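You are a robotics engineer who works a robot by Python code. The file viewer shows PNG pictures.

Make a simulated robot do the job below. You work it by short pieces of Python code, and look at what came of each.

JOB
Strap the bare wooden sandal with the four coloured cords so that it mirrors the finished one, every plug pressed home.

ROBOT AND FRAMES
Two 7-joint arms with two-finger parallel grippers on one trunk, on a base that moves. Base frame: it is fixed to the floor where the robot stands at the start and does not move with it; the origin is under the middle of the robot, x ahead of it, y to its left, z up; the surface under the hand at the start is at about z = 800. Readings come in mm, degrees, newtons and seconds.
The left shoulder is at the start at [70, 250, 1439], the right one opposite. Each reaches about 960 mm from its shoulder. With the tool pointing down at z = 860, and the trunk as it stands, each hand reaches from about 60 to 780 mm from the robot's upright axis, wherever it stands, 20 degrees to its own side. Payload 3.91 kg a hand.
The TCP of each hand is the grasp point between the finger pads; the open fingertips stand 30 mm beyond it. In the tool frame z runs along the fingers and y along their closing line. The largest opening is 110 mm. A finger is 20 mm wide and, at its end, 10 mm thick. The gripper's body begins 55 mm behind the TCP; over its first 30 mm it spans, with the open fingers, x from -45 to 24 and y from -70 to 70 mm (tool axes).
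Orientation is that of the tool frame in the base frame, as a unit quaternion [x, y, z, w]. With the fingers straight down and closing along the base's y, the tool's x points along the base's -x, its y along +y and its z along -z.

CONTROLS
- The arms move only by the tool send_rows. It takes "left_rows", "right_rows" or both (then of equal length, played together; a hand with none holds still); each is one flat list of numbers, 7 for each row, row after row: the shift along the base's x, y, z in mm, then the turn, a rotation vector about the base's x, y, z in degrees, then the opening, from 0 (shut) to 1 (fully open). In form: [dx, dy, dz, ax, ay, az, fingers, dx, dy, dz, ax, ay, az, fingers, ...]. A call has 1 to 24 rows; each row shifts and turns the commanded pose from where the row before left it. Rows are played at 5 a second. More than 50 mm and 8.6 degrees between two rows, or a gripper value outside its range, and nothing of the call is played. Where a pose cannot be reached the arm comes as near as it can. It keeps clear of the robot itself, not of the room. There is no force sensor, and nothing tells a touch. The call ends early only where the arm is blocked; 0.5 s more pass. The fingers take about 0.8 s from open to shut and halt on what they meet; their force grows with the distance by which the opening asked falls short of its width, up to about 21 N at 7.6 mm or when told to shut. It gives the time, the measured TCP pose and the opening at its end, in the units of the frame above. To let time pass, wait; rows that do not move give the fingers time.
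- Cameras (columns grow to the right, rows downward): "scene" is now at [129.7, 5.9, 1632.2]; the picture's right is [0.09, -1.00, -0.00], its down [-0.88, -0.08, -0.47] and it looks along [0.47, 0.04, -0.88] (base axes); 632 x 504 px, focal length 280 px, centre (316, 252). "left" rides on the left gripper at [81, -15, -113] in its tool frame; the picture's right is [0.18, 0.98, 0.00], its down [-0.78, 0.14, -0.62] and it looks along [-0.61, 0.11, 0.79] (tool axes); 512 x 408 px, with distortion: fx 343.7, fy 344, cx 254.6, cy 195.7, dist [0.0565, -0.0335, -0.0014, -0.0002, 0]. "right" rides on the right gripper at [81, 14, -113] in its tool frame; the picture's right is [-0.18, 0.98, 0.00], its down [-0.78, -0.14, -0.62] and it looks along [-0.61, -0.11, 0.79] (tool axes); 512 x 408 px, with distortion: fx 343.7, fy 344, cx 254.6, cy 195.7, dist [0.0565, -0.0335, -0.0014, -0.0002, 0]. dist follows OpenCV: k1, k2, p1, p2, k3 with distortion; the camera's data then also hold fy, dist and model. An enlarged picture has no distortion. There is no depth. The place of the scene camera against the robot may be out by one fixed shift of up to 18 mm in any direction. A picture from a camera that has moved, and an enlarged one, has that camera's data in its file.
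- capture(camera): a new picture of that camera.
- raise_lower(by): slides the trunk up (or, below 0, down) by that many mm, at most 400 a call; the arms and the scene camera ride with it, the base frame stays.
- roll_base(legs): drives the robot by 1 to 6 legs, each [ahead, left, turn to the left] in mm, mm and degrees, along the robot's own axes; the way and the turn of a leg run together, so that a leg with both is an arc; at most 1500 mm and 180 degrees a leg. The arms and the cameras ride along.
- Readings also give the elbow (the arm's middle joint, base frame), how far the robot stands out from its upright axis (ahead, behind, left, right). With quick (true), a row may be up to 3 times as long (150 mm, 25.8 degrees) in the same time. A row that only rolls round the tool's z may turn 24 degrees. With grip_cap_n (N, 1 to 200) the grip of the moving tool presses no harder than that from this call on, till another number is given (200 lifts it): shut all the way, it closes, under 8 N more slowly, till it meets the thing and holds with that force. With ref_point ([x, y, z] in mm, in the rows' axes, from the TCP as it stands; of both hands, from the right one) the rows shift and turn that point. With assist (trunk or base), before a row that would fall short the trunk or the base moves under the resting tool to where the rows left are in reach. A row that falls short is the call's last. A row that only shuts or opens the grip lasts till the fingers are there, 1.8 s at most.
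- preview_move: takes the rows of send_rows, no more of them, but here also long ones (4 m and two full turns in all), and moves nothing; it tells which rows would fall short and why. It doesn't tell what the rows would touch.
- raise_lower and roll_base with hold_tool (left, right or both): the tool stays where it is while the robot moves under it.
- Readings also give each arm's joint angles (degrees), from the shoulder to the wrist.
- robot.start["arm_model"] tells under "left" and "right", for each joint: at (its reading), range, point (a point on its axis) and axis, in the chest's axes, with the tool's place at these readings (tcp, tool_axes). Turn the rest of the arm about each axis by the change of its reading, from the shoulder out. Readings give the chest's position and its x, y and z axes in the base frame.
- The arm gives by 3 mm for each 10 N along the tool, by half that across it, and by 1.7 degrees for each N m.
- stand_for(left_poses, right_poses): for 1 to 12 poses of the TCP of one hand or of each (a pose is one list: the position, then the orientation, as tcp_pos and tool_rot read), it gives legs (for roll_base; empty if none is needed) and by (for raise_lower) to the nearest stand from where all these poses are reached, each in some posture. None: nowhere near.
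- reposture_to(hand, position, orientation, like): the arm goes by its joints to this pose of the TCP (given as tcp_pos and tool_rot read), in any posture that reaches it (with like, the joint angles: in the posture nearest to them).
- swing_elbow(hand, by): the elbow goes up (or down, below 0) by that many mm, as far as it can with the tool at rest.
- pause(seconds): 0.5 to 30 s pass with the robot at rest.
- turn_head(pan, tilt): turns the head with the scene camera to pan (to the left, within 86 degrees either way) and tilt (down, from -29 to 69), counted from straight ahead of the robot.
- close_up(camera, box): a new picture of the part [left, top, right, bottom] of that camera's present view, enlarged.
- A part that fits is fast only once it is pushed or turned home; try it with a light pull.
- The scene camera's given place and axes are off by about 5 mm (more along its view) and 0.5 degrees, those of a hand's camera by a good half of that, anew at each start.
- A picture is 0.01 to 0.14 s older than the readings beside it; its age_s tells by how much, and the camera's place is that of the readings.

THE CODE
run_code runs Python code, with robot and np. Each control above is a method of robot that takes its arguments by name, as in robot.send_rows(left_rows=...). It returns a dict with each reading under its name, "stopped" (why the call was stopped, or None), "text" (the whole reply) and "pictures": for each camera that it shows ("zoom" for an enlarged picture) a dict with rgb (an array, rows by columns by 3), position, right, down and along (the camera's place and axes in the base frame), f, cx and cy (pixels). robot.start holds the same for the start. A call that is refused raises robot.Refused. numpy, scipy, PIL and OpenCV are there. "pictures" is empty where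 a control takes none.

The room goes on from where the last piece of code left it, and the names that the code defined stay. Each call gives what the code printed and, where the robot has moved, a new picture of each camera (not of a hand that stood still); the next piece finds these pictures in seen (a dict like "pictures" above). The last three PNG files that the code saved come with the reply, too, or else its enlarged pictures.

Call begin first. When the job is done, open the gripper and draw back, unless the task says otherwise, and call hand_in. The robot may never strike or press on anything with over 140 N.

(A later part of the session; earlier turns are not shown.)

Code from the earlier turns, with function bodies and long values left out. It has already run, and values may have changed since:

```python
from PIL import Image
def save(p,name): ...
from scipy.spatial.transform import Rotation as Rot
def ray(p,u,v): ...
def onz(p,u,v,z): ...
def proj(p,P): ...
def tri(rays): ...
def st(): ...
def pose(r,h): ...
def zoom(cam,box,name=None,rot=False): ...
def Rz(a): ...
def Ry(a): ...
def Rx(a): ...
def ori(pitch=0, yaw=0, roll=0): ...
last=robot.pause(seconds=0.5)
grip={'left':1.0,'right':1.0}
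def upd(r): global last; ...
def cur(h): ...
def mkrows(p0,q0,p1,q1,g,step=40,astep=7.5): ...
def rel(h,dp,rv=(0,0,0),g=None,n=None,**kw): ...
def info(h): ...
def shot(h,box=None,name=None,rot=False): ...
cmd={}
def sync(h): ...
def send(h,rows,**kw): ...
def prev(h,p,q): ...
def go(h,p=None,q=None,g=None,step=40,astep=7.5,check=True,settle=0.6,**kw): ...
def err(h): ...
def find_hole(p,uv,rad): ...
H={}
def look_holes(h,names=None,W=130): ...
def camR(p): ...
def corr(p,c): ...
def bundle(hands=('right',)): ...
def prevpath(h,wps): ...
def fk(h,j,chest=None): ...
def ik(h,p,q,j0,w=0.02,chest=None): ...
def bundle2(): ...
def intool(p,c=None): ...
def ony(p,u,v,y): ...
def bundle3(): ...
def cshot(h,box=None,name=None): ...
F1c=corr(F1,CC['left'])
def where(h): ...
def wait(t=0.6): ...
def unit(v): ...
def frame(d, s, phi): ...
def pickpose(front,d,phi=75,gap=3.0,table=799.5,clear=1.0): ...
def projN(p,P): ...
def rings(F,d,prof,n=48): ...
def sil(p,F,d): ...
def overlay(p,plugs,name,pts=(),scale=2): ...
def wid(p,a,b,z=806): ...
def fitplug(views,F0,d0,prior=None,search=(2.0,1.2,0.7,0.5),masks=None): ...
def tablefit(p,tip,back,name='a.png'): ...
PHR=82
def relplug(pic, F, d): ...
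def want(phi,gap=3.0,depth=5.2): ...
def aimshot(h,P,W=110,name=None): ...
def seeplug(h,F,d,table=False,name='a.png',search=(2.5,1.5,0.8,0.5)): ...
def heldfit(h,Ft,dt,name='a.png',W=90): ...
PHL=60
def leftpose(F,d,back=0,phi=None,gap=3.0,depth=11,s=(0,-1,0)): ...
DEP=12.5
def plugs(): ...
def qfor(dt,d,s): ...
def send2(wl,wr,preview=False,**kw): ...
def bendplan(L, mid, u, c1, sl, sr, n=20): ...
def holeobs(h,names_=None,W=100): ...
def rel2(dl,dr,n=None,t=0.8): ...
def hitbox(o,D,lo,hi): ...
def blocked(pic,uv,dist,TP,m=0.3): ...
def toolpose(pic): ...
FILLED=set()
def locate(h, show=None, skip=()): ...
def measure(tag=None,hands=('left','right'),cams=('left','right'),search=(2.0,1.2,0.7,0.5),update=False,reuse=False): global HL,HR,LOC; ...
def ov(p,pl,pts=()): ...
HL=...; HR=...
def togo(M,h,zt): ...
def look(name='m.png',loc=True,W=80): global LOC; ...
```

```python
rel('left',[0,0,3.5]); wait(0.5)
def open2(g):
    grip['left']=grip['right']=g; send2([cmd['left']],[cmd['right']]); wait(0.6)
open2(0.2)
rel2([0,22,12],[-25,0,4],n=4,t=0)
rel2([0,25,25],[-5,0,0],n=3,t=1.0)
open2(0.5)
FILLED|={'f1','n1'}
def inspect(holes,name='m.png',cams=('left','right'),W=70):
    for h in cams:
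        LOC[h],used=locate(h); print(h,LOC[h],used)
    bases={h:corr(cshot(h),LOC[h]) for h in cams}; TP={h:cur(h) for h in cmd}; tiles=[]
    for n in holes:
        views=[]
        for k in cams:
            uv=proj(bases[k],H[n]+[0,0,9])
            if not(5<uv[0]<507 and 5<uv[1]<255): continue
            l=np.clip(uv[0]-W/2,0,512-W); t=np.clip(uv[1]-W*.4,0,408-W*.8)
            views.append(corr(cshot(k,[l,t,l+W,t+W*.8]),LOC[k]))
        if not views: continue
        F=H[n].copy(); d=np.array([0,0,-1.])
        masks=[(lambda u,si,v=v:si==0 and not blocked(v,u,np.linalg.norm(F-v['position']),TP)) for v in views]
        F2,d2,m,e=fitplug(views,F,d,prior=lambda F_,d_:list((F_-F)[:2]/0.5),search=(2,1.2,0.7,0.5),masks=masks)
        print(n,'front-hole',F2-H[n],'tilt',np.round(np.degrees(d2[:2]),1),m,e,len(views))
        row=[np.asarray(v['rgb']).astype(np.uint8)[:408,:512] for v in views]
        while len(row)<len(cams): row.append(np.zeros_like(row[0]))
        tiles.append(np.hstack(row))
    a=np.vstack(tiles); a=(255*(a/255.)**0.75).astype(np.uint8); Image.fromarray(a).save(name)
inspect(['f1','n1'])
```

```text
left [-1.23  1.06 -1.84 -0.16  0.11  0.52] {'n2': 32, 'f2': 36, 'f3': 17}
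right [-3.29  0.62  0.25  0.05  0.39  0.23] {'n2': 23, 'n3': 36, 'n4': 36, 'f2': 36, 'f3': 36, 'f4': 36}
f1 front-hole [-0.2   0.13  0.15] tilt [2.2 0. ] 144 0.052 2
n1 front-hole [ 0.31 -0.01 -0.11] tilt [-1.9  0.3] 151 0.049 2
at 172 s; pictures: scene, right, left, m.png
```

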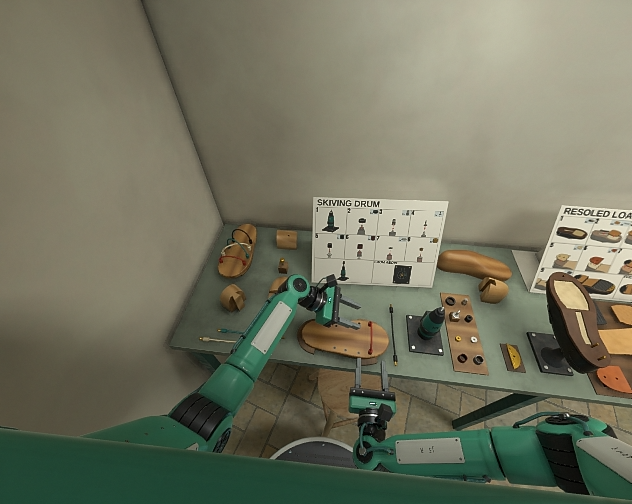

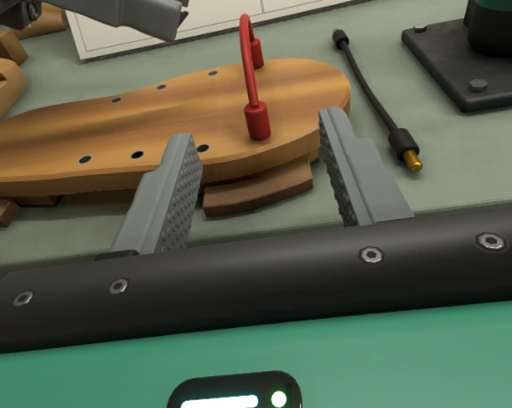

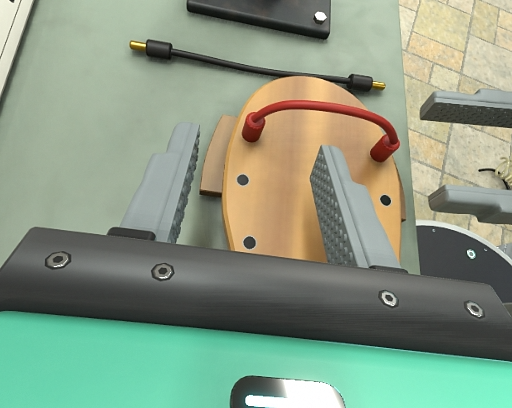

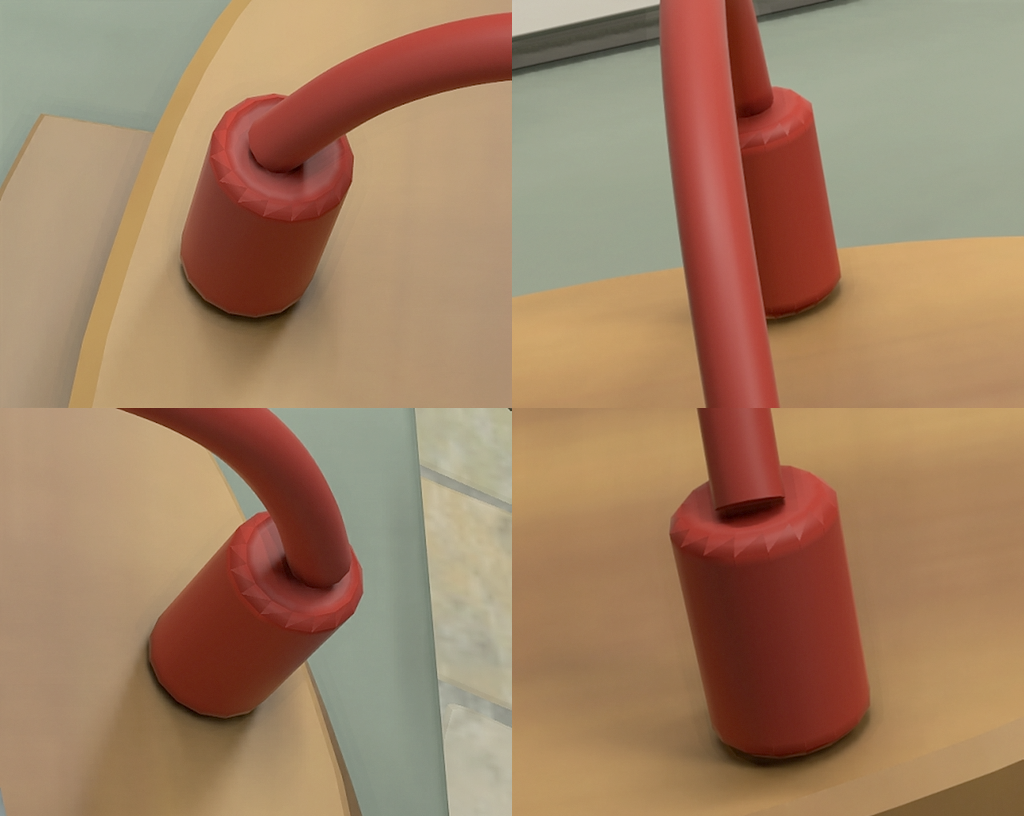

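```python
fin={'red-':(188,116),'red+':(341,152),'teal-':(169,173),'teal+':(287,262),'cream+':(321,205),'cream-':(159,233),'black-':(152,278),'black+':(257,298)}
PF={k:onz(F1c,*v,830)[:2] for k,v in fin.items()}
def match(assign):
    A=np.array([PF[k] for k in assign]); B=np.array([H[v][:2] for v in assign.values()]); A=A-A.mean(0); B=B-B.mean(0)
    U,S_,Vt=np.linalg.svd(A.T@B); M=U@Vt; return round(np.linalg.det(M)),np.sqrt(((A@M-B)**2).sum(1).mean())
print('near = finished -y side',match({'red-':'n1','red+':'f1','teal-':'n2','teal+':'f3','cream+':'f2','cream-':'n3','black-':'n4','black+':'f4'}))
print('near = finished +y side',match({'red-':'f1','red+':'n1','teal-':'f2','teal+':'n3','cream+':'n2','cream-':'f3','black-':'f4','black+':'n4'}))
print(PF)
# reach of the right hand to the cream and teal plugs
p,q=pickpose([443,293,806],[0,1,0],PHR,table=800)
j,e,el=ik('right',p,q,[42,0,-60,50,45,-70,-47]); print(p,j,e,el)
p,q=pickpose([475,240,806],[0,1,0],PHR,table=800)
j,e,el=ik('right',p,q,[42,0,-60,50,45,-70,-47]); print(p,j,e,el)
```

```text
near = finished -y side (-1, np.float64(1.3056320721405275))
near = finished +y side (1, np.float64(2.8547584436665496))
{'red-': array([725.16, 244.86]), 'red+': array([729.19, 332.03]), 'teal-': array([758.  , 241.39]), 'teal+': array([801.81, 325.52]), 'cream+': array([761.3 , 332.55]), 'cream-': array([796.18, 243.16]), 'black-': array([828.46, 244.97]), 'black+': array([831.38, 315.11])}
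[443.   275.92 832.1 ] [ 39.69 -23.   -89.99  41.7   44.41 -49.87 -17.5 ] 63.16228225752115 [ 299.67 -159.25 1162.95]
[475.   222.92 832.1 ] [ 42.77 -23.   -89.98  36.76  49.86 -52.99 -22.89] 36.61045234790744 [ 314.24 -159.28 1175.73]
at 172 s; pictures: none, as the robot has not moved
```

```python
rel2([0,40,50],[-10,0,70],n=4,t=0)
go('right',[430,-280,1040],ori(30,0,180),settle=0); info('right')
go('left',[470,60,980],ori(-20,90),settle=0); info('left')
go('left',[445,160,900],ori(0,90),g=0.21,settle=1); info('left')
G=cshot('left',[170,0,370,160],'a.png')
```

```text
right [ 430.5 -282.  1041.1] z [0.499, 0.007, -0.867] w 55.0 j [47.5, 52.7, -88.9, 131.3, 18.5, -79.1, -94.0] el [261.0, -638.1, 1266.1] out [593.0, 290.0, 328.0, 627.0] chest [4.9, -85.8, 1438.7]
left [470.1  61.6 983.9] z [0.002, -0.341, -0.94] w 54.9 j [9.9, 20.8, -24.8, 108.4, 41.1, -96.3, 124.3] el [151.2, 302.1, 1071.5] out [525.0, 290.0, 461.0, 626.0] chest [3.6, -83.8, 1439.5]
left [447.7 158.2 902.5] z [-0.0, 0.003, -1.0] w 22.8 j [6.4, 28.8, -29.9, 103.4, 28.0, -93.5, 122.9] el [126.9, 350.2, 1089.0] out [503.0, 290.0, 517.0, 625.0] chest [3.5, -83.6, 1439.7]
at 181 s; pictures: scene, right, left, a.png
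```

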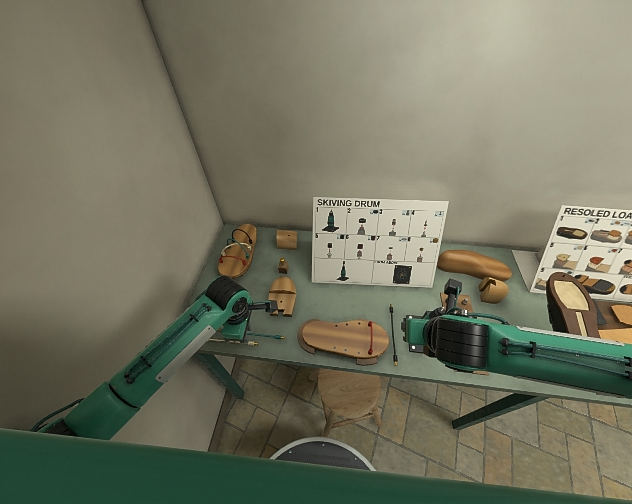

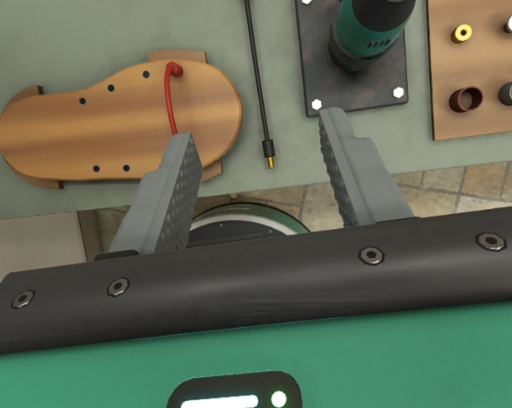

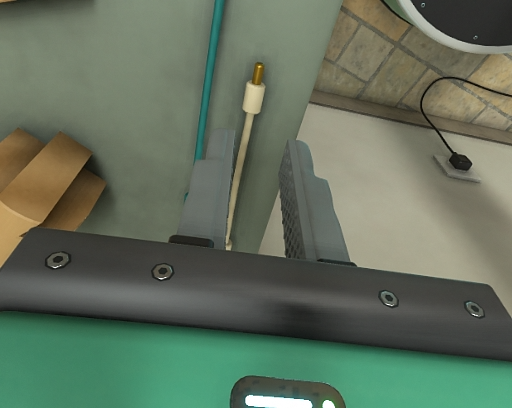

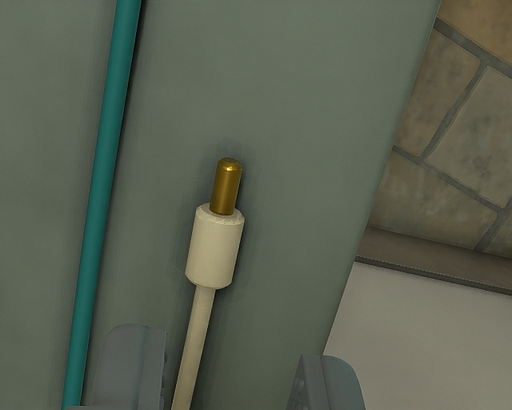

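```python
print('skirting foot',onz(G,365,228,0),onz(G,505,255,0))
F,d=tablefit(G,(229,163),(208,276),'b.png')
r=upd(robot.swing_elbow(hand='left',by=-35)); wait(); info('left'); print(err('left'))
```

```text
skirting foot [223.64 428.3    0.  ] [ 49.65 428.96   0.  ]
len 28.007425352592353 [450.04 150.66 805.75] [ 0. -1.  0.] 135 0.01
left [447.7 158.  902.5] z [0.001, 0.001, -1.0] w 22.8 j [1.0, 17.2, -16.9, 103.3, 16.9, -98.6, 110.3] el [95.5, 280.2, 1057.0] out [503.0, 290.0, 436.0, 625.0] chest [2.5, -84.4, 1439.1]
(array([ 2.7, -2. ,  2.5]), [0.08, -0.08, 0.32])
at 182 s; pictures: scene, b.png
```

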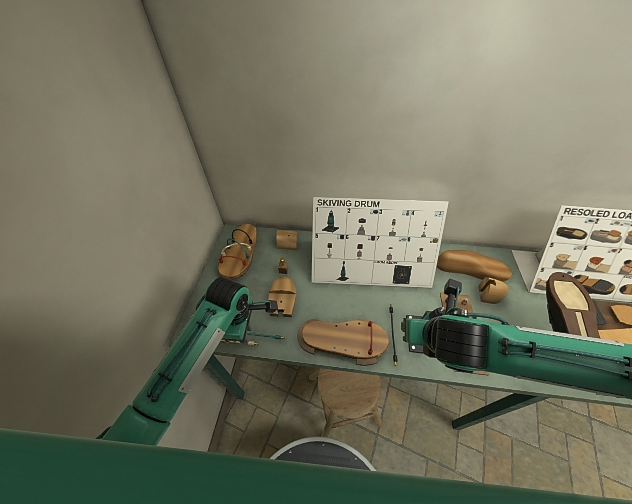

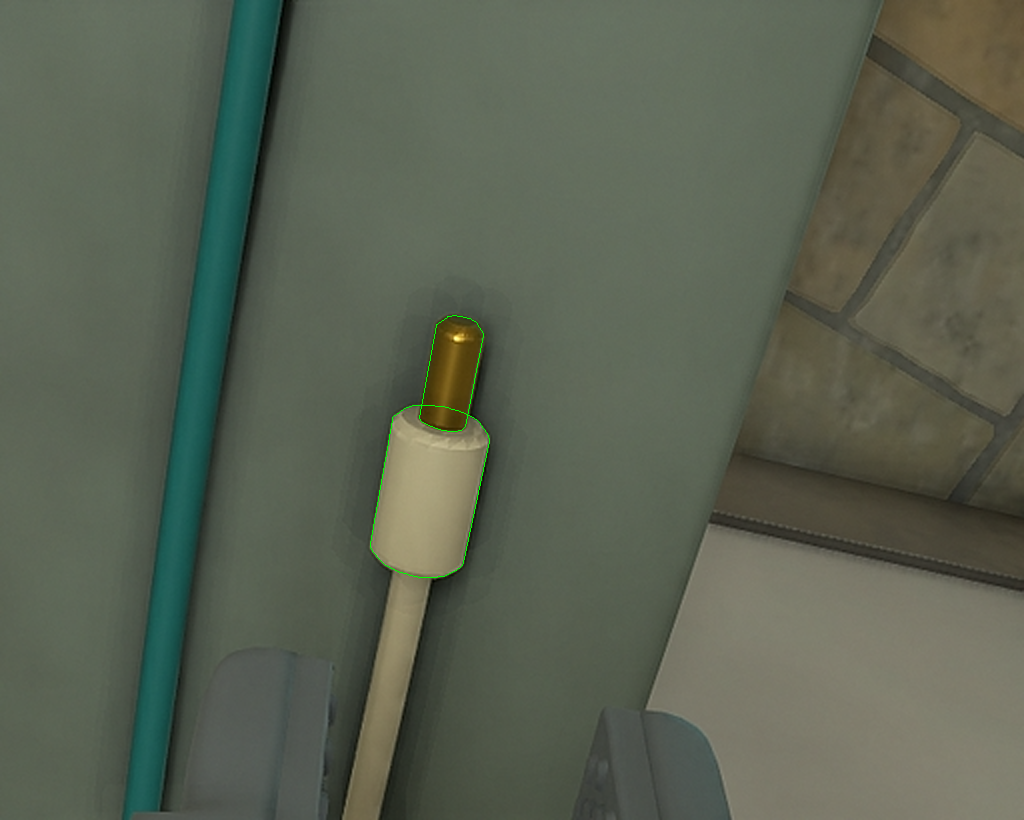

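```python
def gol(p,q=None,g=None,step=25,settle=0.6):
    h='left'; p0,q0=cmd[h]; q=q0 if q is None else q
    t=prev(h,p,q)
    if 'every row is in reach' not in t: raise RuntimeError(t)
    if g is not None: grip[h]=g
    rows=mkrows(p0,q0,p,q,grip[h],step,7)
    for i in range(0,len(rows),2):
        r=send(h,rows[i:i+2])
        if r['stopped']: raise RuntimeError(r['text'])
        if r['stands out'][2]>455:
            o=r['stands out'][2]; upd(robot.swing_elbow(hand='left',by=-20)); print('elbow in',o,last['stands out'][2])
            if last['stands out'][2]>485: raise RuntimeError('elbow')
    if settle: wait(settle)
def pickv(F,d):
    q=cmd['left'][1]; off=cmd['left'][0]-where('left')[0]; C=F-9*d
    gol(np.array([C[0],C[1],845])+off,step=20,settle=0.8)
    F,d,Ft,dt=seeplug('left',F,d,True,'a.png')
    e=q.apply(Ft-9*dt-np.array([0,0,25.3])); print(e)
    rel('left',e,n=3); wait(); print(where('left')[0])
    shot('left',[170,80,340,216],'b.png')
    rel('left',[0,0,0],g=0); wait(); info('left')
pickv(F,d)
gol(cmd['left'][0]+[0,0,60],step=15); info('left')
```

```text
plug [448.57 150.48 805.69] [-0. -1. -0.] 124 0.029 in tool [10.48 -0.87 35.31] [1.   0.01 0.  ]
[  0.93  -1.48 -10.01]
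[448.55 158.99 832.8 ]
left [449.7 157.9 833.2] z [-0.0, 0.003, -1.0] w 10.5 j [0.5, 15.5, -17.7, 92.9, 14.9, -88.5, 108.2] el [93.9, 268.8, 1055.9] out [504.0, 290.0, 424.0, 626.0] chest [2.5, -84.5, 1439.1]
left [448.3 157.9 893.6] z [-0.0, 0.003, -1.0] w 10.5 j [1.0, 17.0, -16.8, 101.9, 16.7, -97.3, 109.8] el [96.3, 277.4, 1056.5] out [505.0, 290.0, 434.0, 626.0] chest [4.2, -83.6, 1438.9]
at 189 s; pictures: scene, left, a.png, b.png
```

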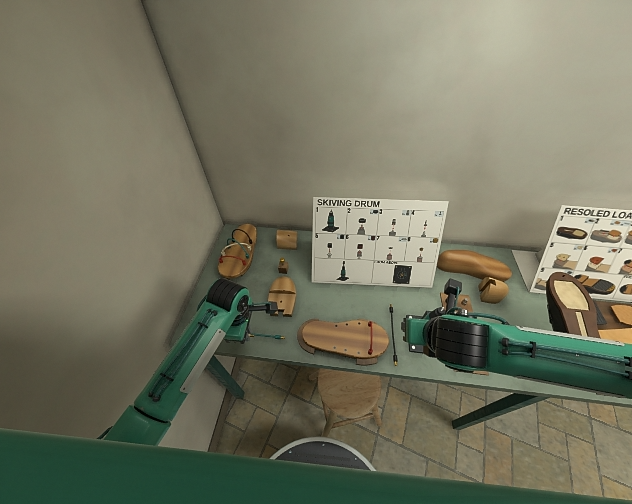

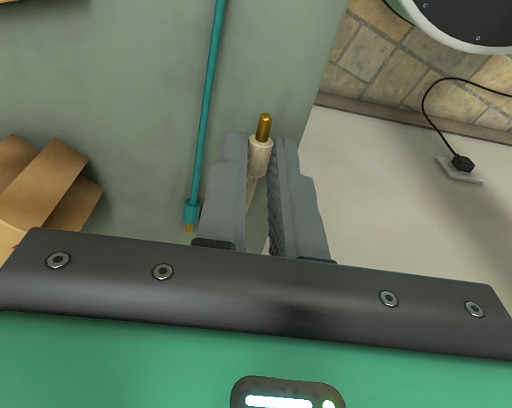

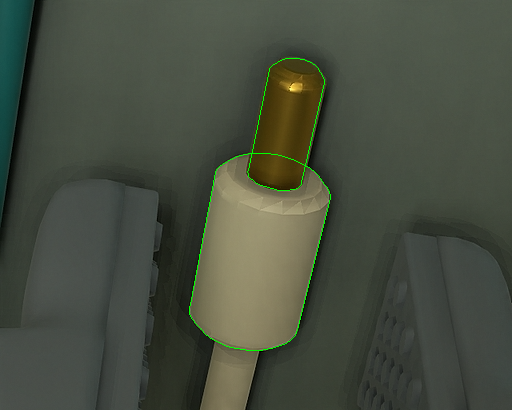

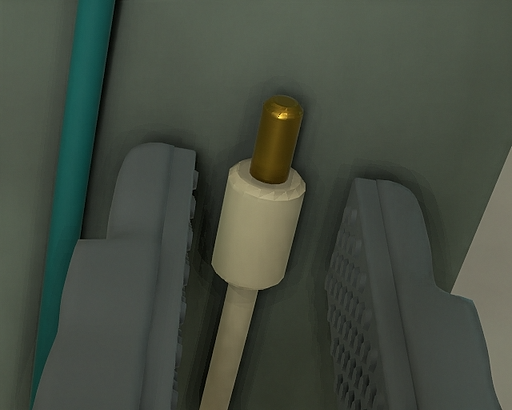

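```python
gol([450,140,975],settle=0)
gol([520,-20,975],settle=0)
gol([600,-135,950],settle=0.5); info('left')
gol([600,-135,905],step=15,settle=1); info('left')
shot('scene',[270,240,410,352],'a.png');
```

```text
left [ 598.8 -135.7  948.7] z [-0.0, 0.003, -1.0] w 10.5 j [31.7, -12.1, -32.3, 64.0, 7.5, -96.6, 124.7] el [290.4, 72.4, 1114.8] out [655.0, 290.0, 318.0, 627.0] chest [4.6, -84.5, 1438.9]
left [ 597.4 -135.5  903.2] z [-0.0, 0.003, -1.0] w 10.5 j [31.1, -12.5, -32.2, 57.2, 6.7, -89.7, 124.0] el [286.1, 69.8, 1115.2] out [654.0, 290.0, 319.0, 627.0] chest [5.2, -85.3, 1439.7]
at 201 s; pictures: scene, left, a.png
```

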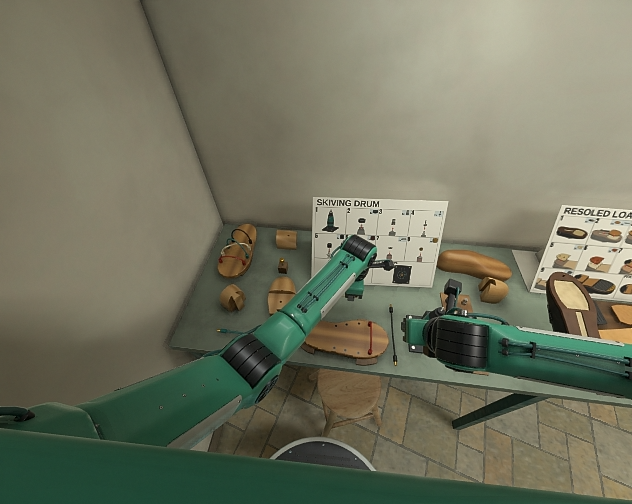

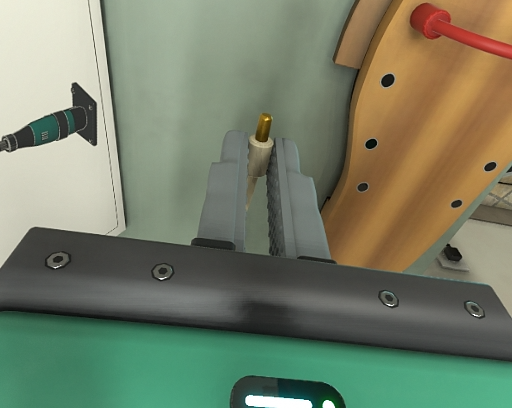

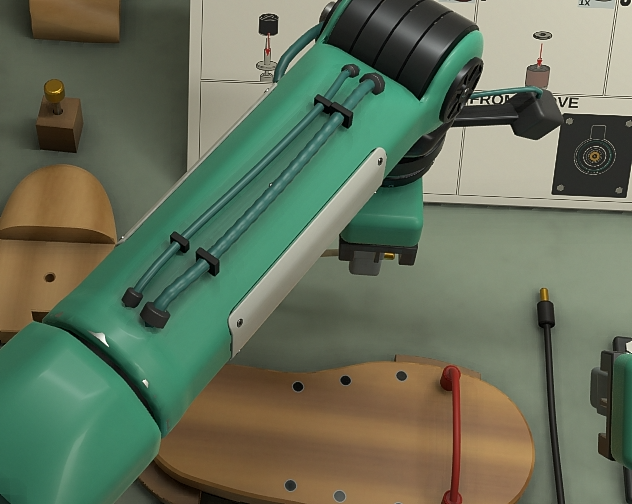

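```python
def laydown():
    rel('left',[0,-12,-(where('left')[0][2]-833.5)],n=9); wait(); print(where('left')[0])
    rel('left',[0,0,0],g=0.3); wait()
    rel('left',[0,0,80],n=3)
    gol([560,0,980],ori(-15,90),settle=0)
    gol([545,110,990],ori(-40,90)); info('left')
def hoverright():
    p,q=pickpose([598,-5,806],[0,1,0],PHR,table=800)
    go('right',[500,-200,1030],ori(0,150),g=0.3,settle=0)
    go('right',p+[0,0,130],q,settle=0)
    go('right',p+[0,0,35],q,settle=1); info('right')
    return cshot('right',[170,40,340,176],'a.png')
laydown(); shot('scene',[270,240,410,352],'b.png')
G=hoverright()
```

```text
[ 598.87 -148.73  836.41]
left [548.2 108.9 993. ] z [-0.0, -0.64, -0.769] w 33.2 j [13.8, 15.5, -6.8, 92.0, 56.9, -95.8, 104.7] el [183.6, 275.4, 1070.5] out [603.0, 290.0, 421.0, 626.0] chest [4.3, -84.2, 1439.7]
right [599.7 -23.1 870.3] z [0.002, 0.14, -0.99] w 32.7 j [44.1, -0.2, -67.9, 53.1, 46.7, -70.9, -42.0] el [353.6, -313.6, 1159.5] out [656.0, 290.0, 423.0, 315.0] chest [4.6, -81.9, 1439.3]
at 219 s; pictures: scene, right, left, b.png, a.png
```

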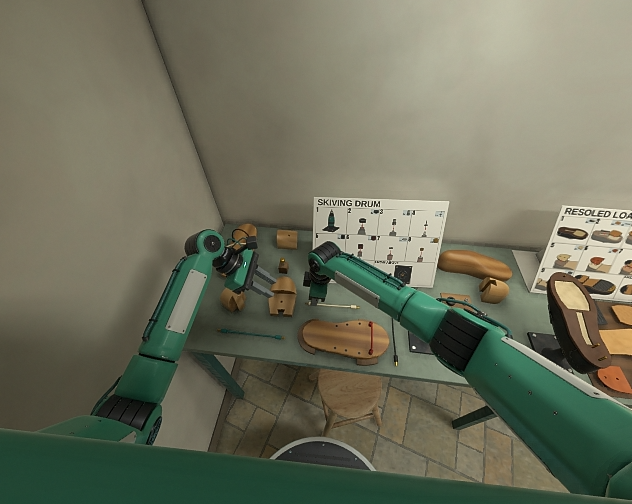

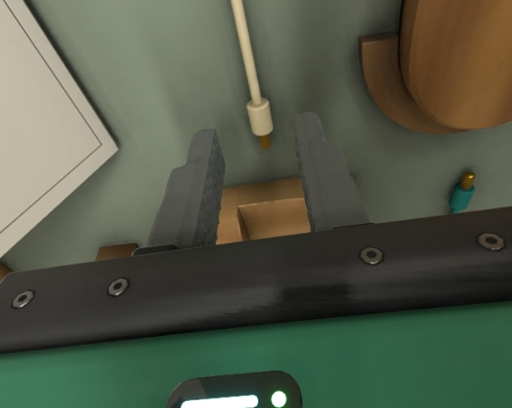

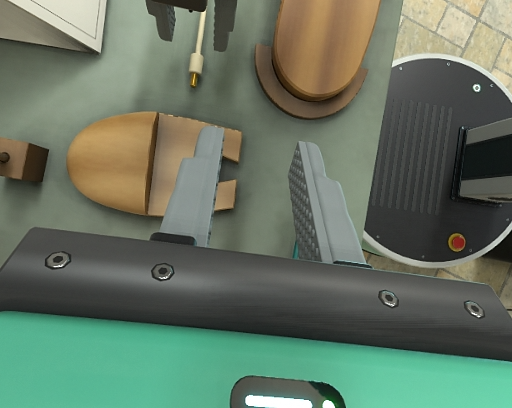

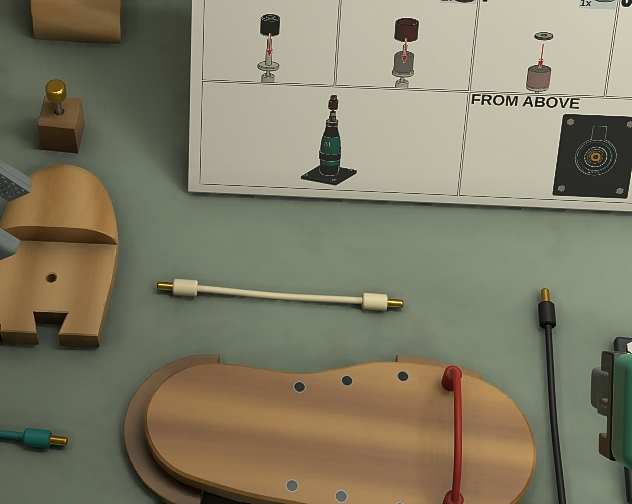

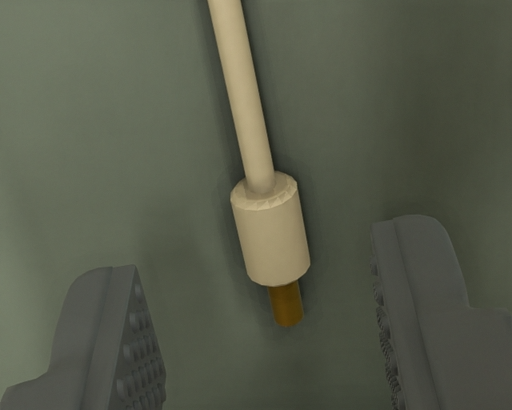

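```python
def pickright(F,d):
    global HR
    p,q=pickpose(F,d,PHR,table=800); off=cmd['right'][0]-where('right')[0]
    go('right',p+off+[0,0,10],q,step=10,settle=0.8)
    F,d,Ft,dt=seeplug('right',F,d,True)
    w=want(PHR,3,5.0)[0]; e=q.apply(Ft-w); print('to go',e)
    rel('right',e*[1,1,0.95],n=2); wait(0.8)
    F,d,Ft,dt=seeplug('right',F,d,True,'b.png')
    e=q.apply(Ft-w); print('to go',e,where('right')[0])
    if np.linalg.norm(e)>1.0:
        rel('right',e*0.9); wait(0.6); F,d,Ft,dt=seeplug('right',F,d,True,'b.png'); print('to go',q.apply(Ft-w))
    rel('right',[0,0,0],g=0); wait(); info('right')
    HR=heldfit('right',Ft*[1,0,1],dt,'c.png')
F,d=tablefit(G,(289,318),(263,189))
pickright(F,d)
```

```text
len 28.677361410659604 [598.85  -0.97 806.45] [-0.  1.  0.] 118 0.031
plug [598.53  -1.38 806.11] [-0.  1.  0.] 114 0.022 in tool [-11.82  -0.78  36.3 ] [-0.99  0.    0.14]
to go [ 0.78  0.04 -8.64]
plug [598.06  -0.22 806.05] [-0.  1.  0.] 112 0.015 in tool [-13.32   0.95  27.46] [-0.99  0.    0.14]
to go [-0.95  0.28  0.32] [599.3  -17.57 831.97]
plug [598.43   0.04 806.85] [-0.    1.    0.01] 113 0.007 in tool [-12.95  -0.47  27.74] [-0.99  0.01  0.14]
to go [ 0.47 -0.04 -0.  ]
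right [597.8 -16.5 831.9] z [0.0, 0.141, -0.99] w 10.7 j [43.2, -4.0, -68.0, 43.7, 46.4, -65.6, -45.7] el [349.3, -284.9, 1152.1] out [656.0, 290.0, 423.0, 312.0] chest [4.6, -81.8, 1439.3]
held right [-13.68  -0.05  28.06] [-0.993, -0.005, 0.122] 89 0.028
at 225 s; pictures: scene, right, a.png, b.png, c.png
```

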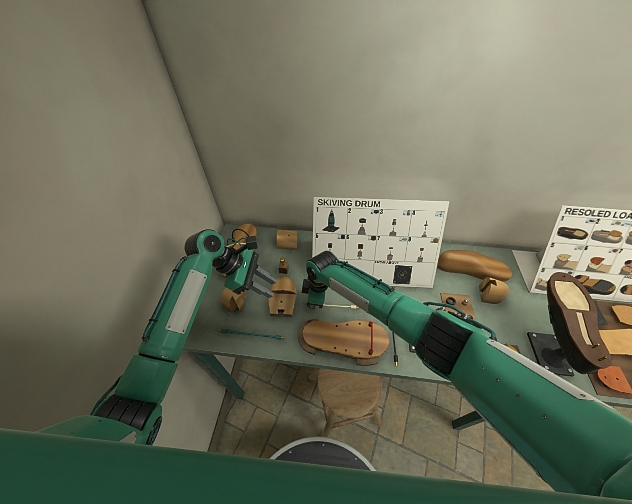

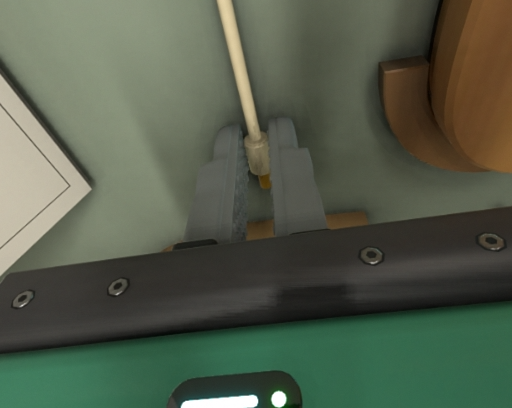

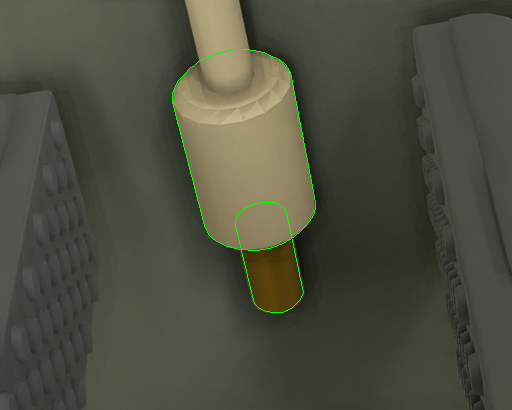

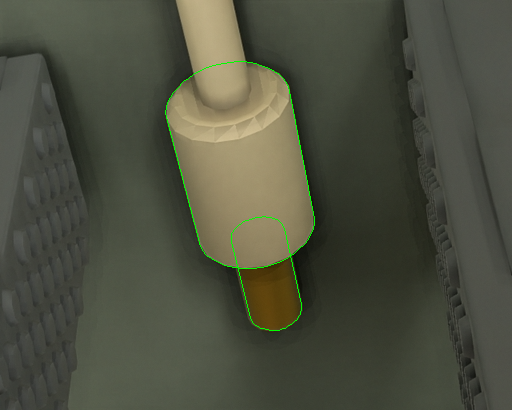

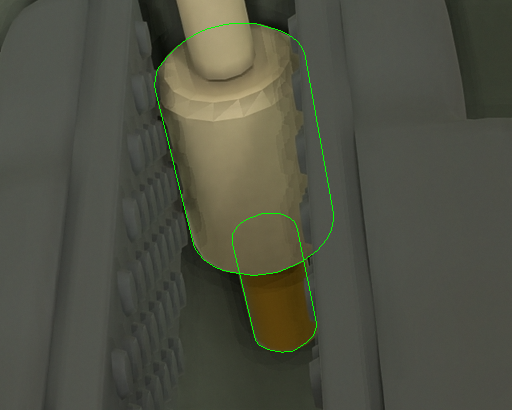

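```python
def handover(p=(445,-150,1030),pitch=0,F2=(565,-150,940),d2=(0.75,0,-0.66),lift=160):
    global HR
    go('right',cmd['right'][0]+[0,0,lift],step=25,settle=0)
    go('right',list(p),ori(pitch,180),step=25,settle=1.5); info('right')
    HR=heldfit('right',*HR,'b.png')
    p,q=leftpose(np.array(F2,float),unit(d2)); p=p+[0,60,0]
    gol(p+[0,80,20],q,g=0.35,settle=0)
    gol(p,q,settle=1); info('left')
    return cshot('left',None)
L1=handover()
```

```text
right [ 444.6 -153.2 1031.8] z [-0.006, 0.004, -1.0] w 10.7 j [54.2, 29.8, -83.5, 111.5, 57.3, -90.0, -99.8] el [357.3, -514.3, 1232.2] out [603.0, 290.0, 422.0, 500.0] chest [4.3, -83.6, 1440.2]
held right [-13.82  -0.24  28.24] [-0.994, -0.005, 0.113] 99 0.059
left [546.  -70.5 959.7] z [0.379, -0.864, -0.333] w 38.7 j [2.3, -0.6, -10.0, 88.2, 66.5, -58.5, 50.5] el [105.4, 158.5, 1039.5] out [583.0, 290.0, 309.0, 501.0] chest [3.1, -82.9, 1439.6]
at 240 s; pictures: scene, right, left, b.png
```

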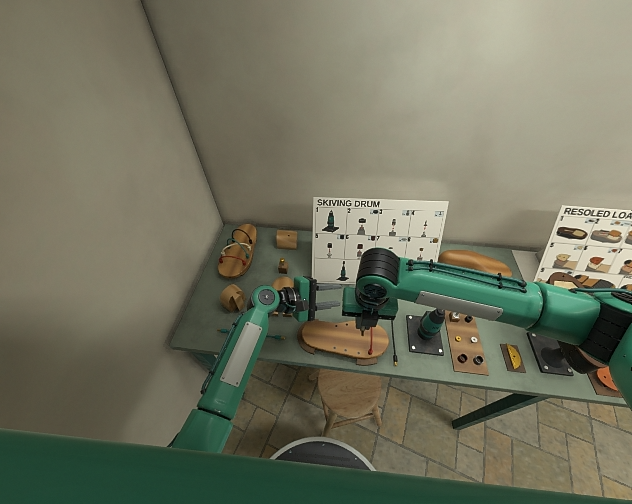

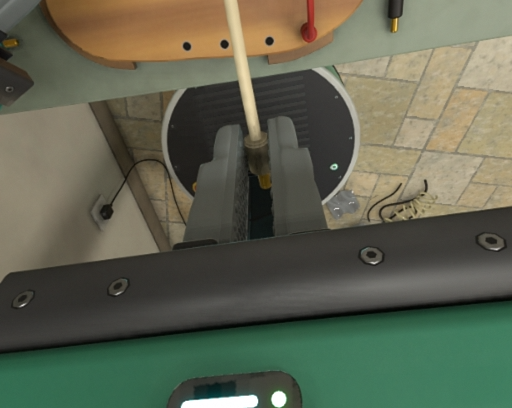

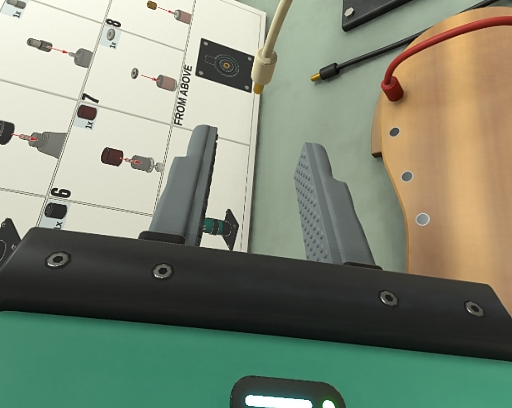

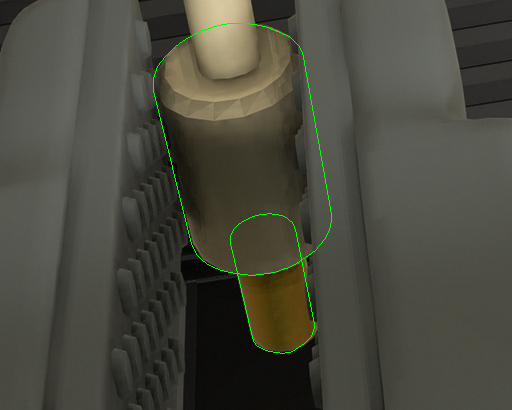

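```python
def findfree(L1,tip,back,y):
    T=ony(L1,*tip,y); B=ony(L1,*back,y); d2=unit(T-B); F2=T-12*d2; print(np.linalg.norm(T-B))
    pic=aimshot('left',F2-3*d2)
    F2,d2,n,e=fitplug([pic],F2,d2,search=(3,2,1,0.6,0.5)); print(F2,d2,n,e); overlay(pic,[(F2,d2)],'c.png',scale=1)
    return F2,d2
GAPL=3.5
def approach(F2,d2):
    p,q=leftpose(F2,d2,gap=GAPL,depth=DEP); off=cmd['left'][0]-where('left')[0]
    go('left',p+off+[0,25,0],q,step=20,settle=0.8)
    F2,d2,Ft,dt=seeplug('left',F2,d2,name='a.png'); w=want(PHL,GAPL,DEP)[0]
    e=q.apply(Ft-w); print('to go',e)
    rel('left',e,n=3); wait(0.8)
    F2,d2,Ft,dt=seeplug('left',F2,d2,name='b.png')
    e=q.apply(Ft-w); print('to go',e)
    if np.linalg.norm(e)>1.0:
        rel('left',e*0.9); wait(0.6); F2,d2,Ft,dt=seeplug('left',F2,d2,name='b.png'); print('to go',q.apply(Ft-w))
    return Ft,dt
F2,d2=findfree(L1,(258,91),(266,58),-153)
Ft,dt=approach(F2,d2)
```

```text
27.273847531338948
[ 568.87 -152.07  939.96] [ 0.75  0.01 -0.66] 104 0.02
plug [ 567.67 -152.75  939.65] [ 0.75  0.01 -0.66] 92 0.038 in tool [-0.57 -1.43 49.4 ] [-0.87  0.    0.5 ]
to go [  0.04 -24.53   1.88]
plug [ 568.87 -153.58  938.14] [ 0.75  0.02 -0.66] 83 0.026 in tool [-12.97   0.43  30.23] [-0.87 -0.    0.49]
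to go [-0.53 -1.71 -0.1 ]
plug [ 569.71 -153.42  939.87] [ 0.75  0.02 -0.66] 80 0.029 in tool [-14.72  -0.66  29.24] [-0.87 -0.    0.49]
to go [0.94 0.03 0.05]
at 244 s; pictures: scene, left, c.png, a.png, b.png
```

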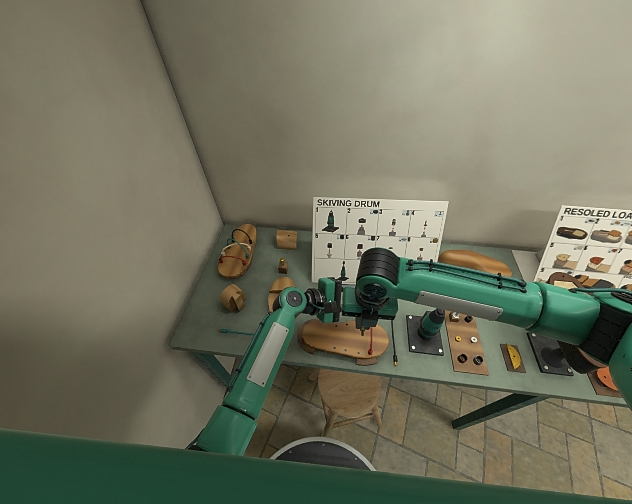

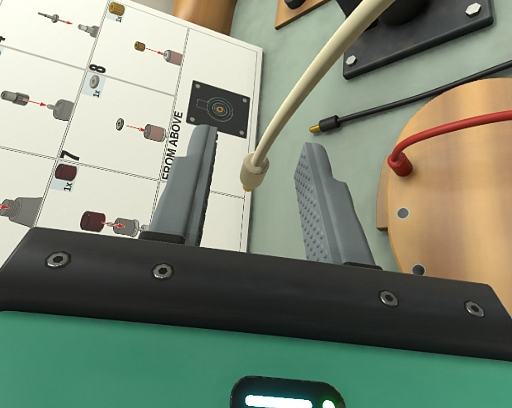

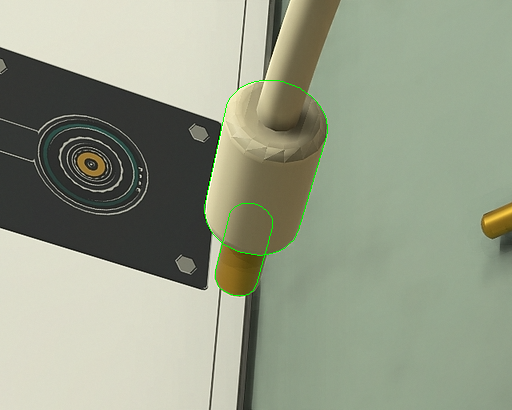

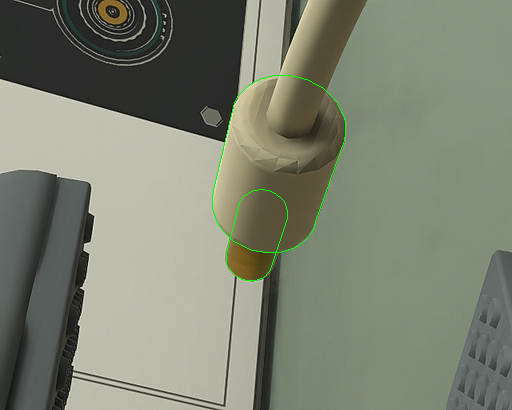

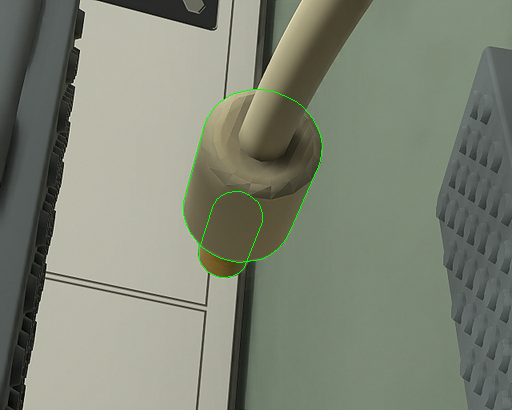

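```python
def closeleft(Ft,dt):
    global HL,HR
    rel('left',[0,0,0],g=0); wait(); info('left')
    HL=heldfit('left',Ft*[1,0,1],dt,'b.png'); HR=heldfit('right',*HR,'c.png')
    (Fl,dl),(Fr,dr)=plugs(); c0=np.linalg.norm((Fl-18*dl)-(Fr-18*dr)); th=np.arccos(-dl@dr)/2
    L=c0*th/np.sin(th); print('L',L); return L
Lc=closeleft(Ft,dt)
TGT={'left':'f2','right':'n3'}
def plan(L,c1=None):
    a,b=H[TGT['left']],H[TGT['right']]; u=unit(a-b); mid=(a+b)/2+[0,0,30+55]; D=np.linalg.norm(a-b); print('span',D)
    c1=c1 or min(D,(D+L*2/np.pi)/2)
    wl,wr=bendplan(L,mid,u,c1,np.cross(u,[0,0,1]),u,n=22); print(send2(wl,wr,True)); return wl,wr
wl,wr=plan(Lc)
```

```text
left [ 548.1 -135.1  957.6] z [0.386, -0.86, -0.335] w 10.8 j [3.5, -5.8, -13.8, 85.0, 61.1, -53.9, 51.9] el [116.4, 121.4, 1043.4] out [580.0, 290.0, 314.0, 501.0] chest [3.9, -83.7, 1440.2]
held left [-14.73   0.01  29.73] [-0.866, 0.003, 0.5] 60 0.046
held right [-13.9   -0.23  28.36] [-0.994, -0.003, 0.112] 97 0.054
L 122.79267059615051
span 95.60883011598752
c0 119.07953101296846 th0 24.04512197236027 end [ 535.54 -146.87  921.27] [ 425.34 -110.91  910.12]
every row is in reach
at 246 s; pictures: scene, left, b.png, c.png
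```

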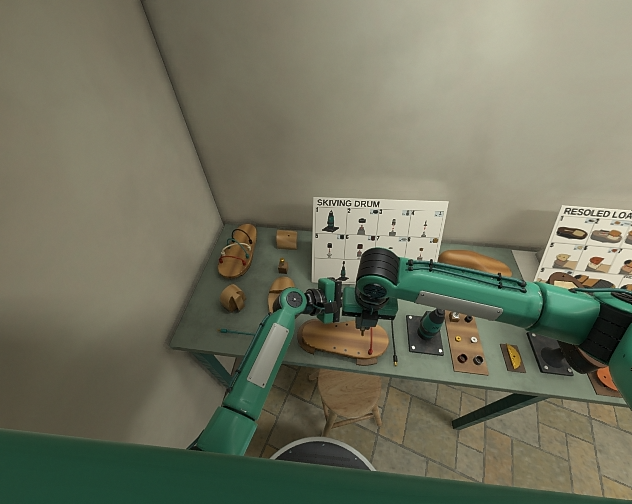

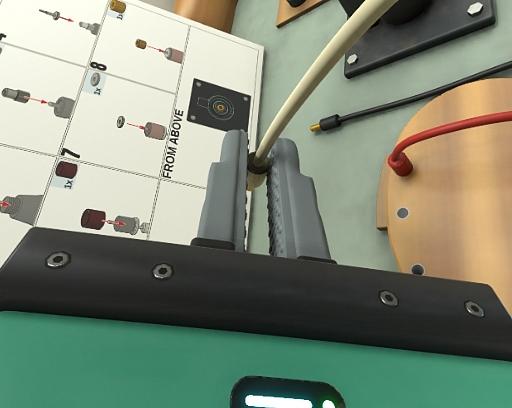

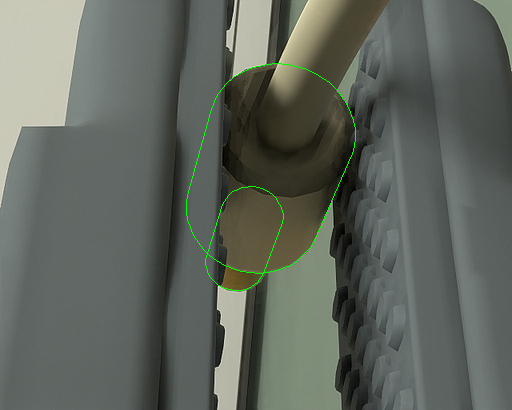

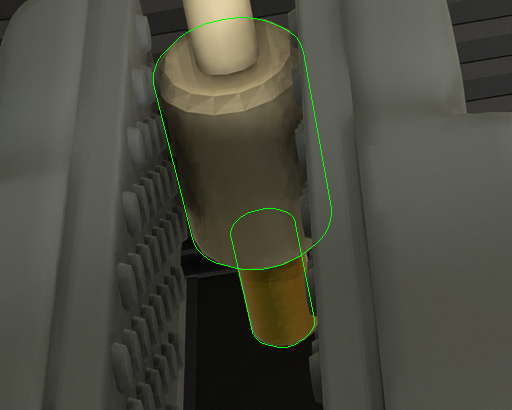

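```python
print(send2(wl[1::2]+[(wl[-1][0]+[0,0,-35],wl[-1][1]),(wl[-1][0]+[0,0,-73],wl[-1][1])],wr[1::2]+[(wr[-1][0]+[0,0,-35],wr[-1][1]),(wr[-1][0]+[0,0,-73],wr[-1][1])],True))
send2(wl[:11],wr[:11]); print(last['stands out'])
send2(wl[11:],wr[11:]); wait(1.0); info('left'); info('right')
HL=heldfit('left',*HL,'a.png'); HR=heldfit('right',*HR,'b.png'); print(plugs())
shot('scene',[280,280,420,392],'c.png');
```

```text
every row is in reach
[605.0, 290.0, 313.0, 440.0]
left [ 537.5 -146.8  920.3] z [-0.372, -0.78, -0.503] w 10.8 j [25.8, -5.7, -19.1, 55.9, 62.7, -91.2, 79.6] el [256.6, 120.3, 1090.0] out [659.0, 290.0, 315.0, 357.0] chest [4.3, -83.5, 1437.9]
right [ 426.2 -113.3  912.2] z [0.899, -0.423, -0.114] w 10.7 j [32.3, 7.1, -107.6, 80.3, -38.6, -115.5, -59.7] el [278.2, -366.8, 1102.4] out [659.0, 290.0, 315.0, 357.0] chest [4.3, -83.5, 1437.9]
held left [-14.84   0.    29.92] [-0.866, 0.006, 0.499] 60 0.023
held right [-13.86  -0.16  28.36] [-0.994, 0.009, 0.111] 99 0.062
[(array([ 529.29, -162.98,  892.63]), array([-0.,  0., -1.])), (array([ 449.92, -124.51,  895.4 ]), array([-0., -0., -1.]))]
at 252 s; pictures: scene, right, left, a.png, b.png, c.png
```

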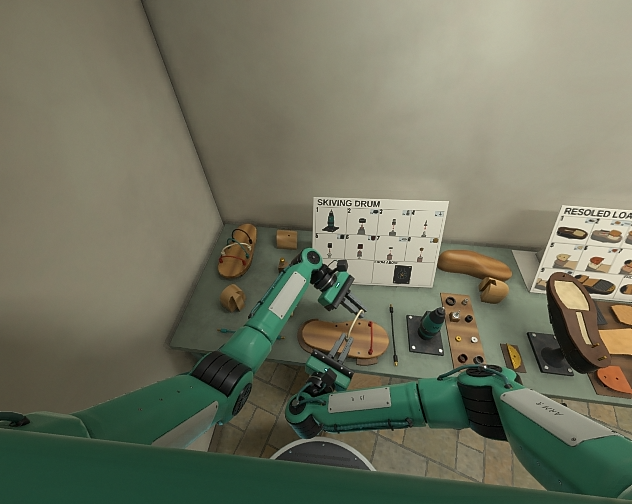

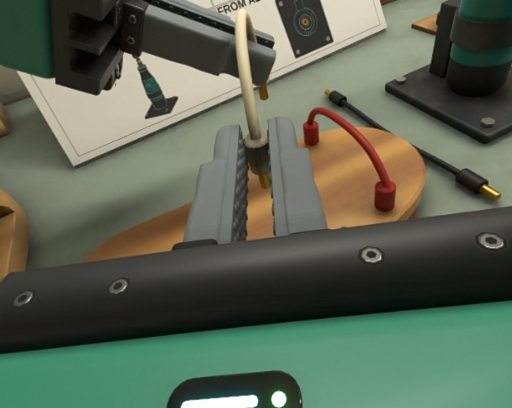

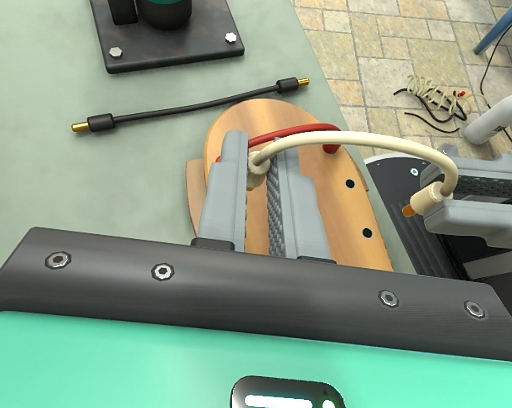

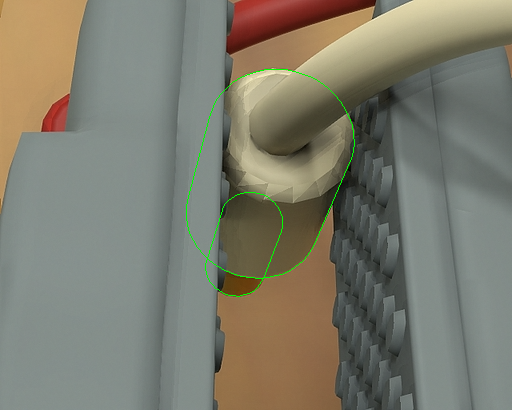

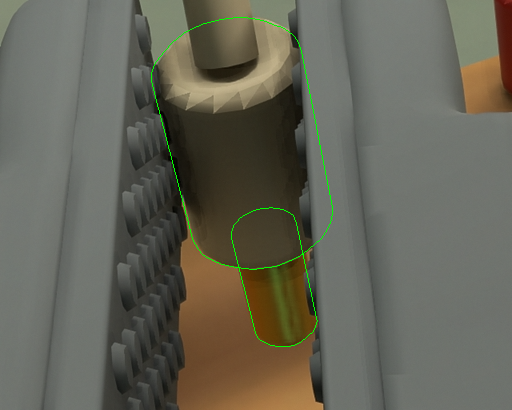

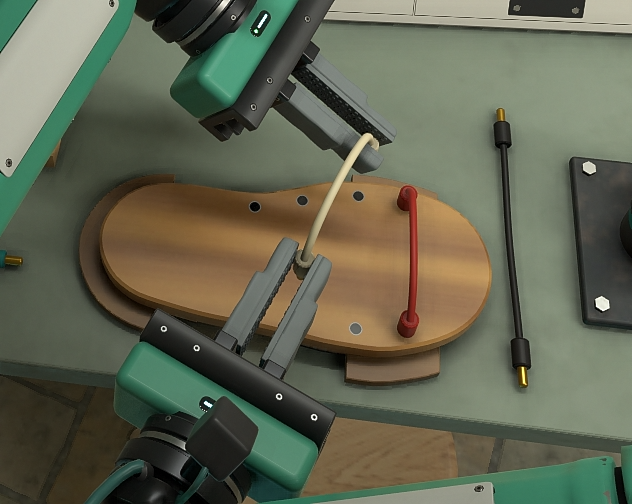

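```python
def turnabout(h,rv,at=0):
    Ft,dt={'left':HL,'right':HR}[h]; p,q=cmd[h]; P=p+q.apply(Ft+at*dt); q2=Rot.from_rotvec(rv,degrees=True)*q
    go(h,P-q2.apply(Ft+at*dt),q2,astep=2.5,check=False,settle=0.5)
def lower(h0=19):
    (Fl,dl),(Fr,dr)=plugs()
    rel2(H[TGT['left']]+[0,0,h0]-Fl,H[TGT['right']]+[0,0,h0]-Fr); info('right')
turnabout('right',[0,0,8]); lower()
Mz=measure(update=True)
```

```text
right [ 418.3 -113.5  862.7] z [0.948, -0.295, -0.117] w 10.7 j [22.5, 9.2, -99.3, 73.8, -53.3, -100.9, -60.6] el [219.8, -380.1, 1070.4] out [661.0, 290.0, 316.0, 371.0] chest [4.1, -83.7, 1438.0]
loc left [-1.44  1.88 -1.08 -0.    0.    0.13] {'n2': 5, 'n3': 35, 'f2': 4}
loc right [-3.13  0.34 -0.04  0.18  0.35  0.33] {'n2': 35, 'n3': 7, 'f2': 36, 'f3': 36, 'f4': 36}
left tip-hole [-2.79  0.36  6.57] own [-2.15  1.39  7.4 ] d [-0.004, -0.021, -1.0] 83 0.061 in tool [-15.09   0.2   31.13]
right tip-hole [-1.71  4.34  4.76] own [-2.86  4.48  5.54] d [0.016, 0.009, -1.0] 111 0.049 in tool [-14.53  -0.12  29.36]
at 257 s; pictures: scene, right, left, m.png
```

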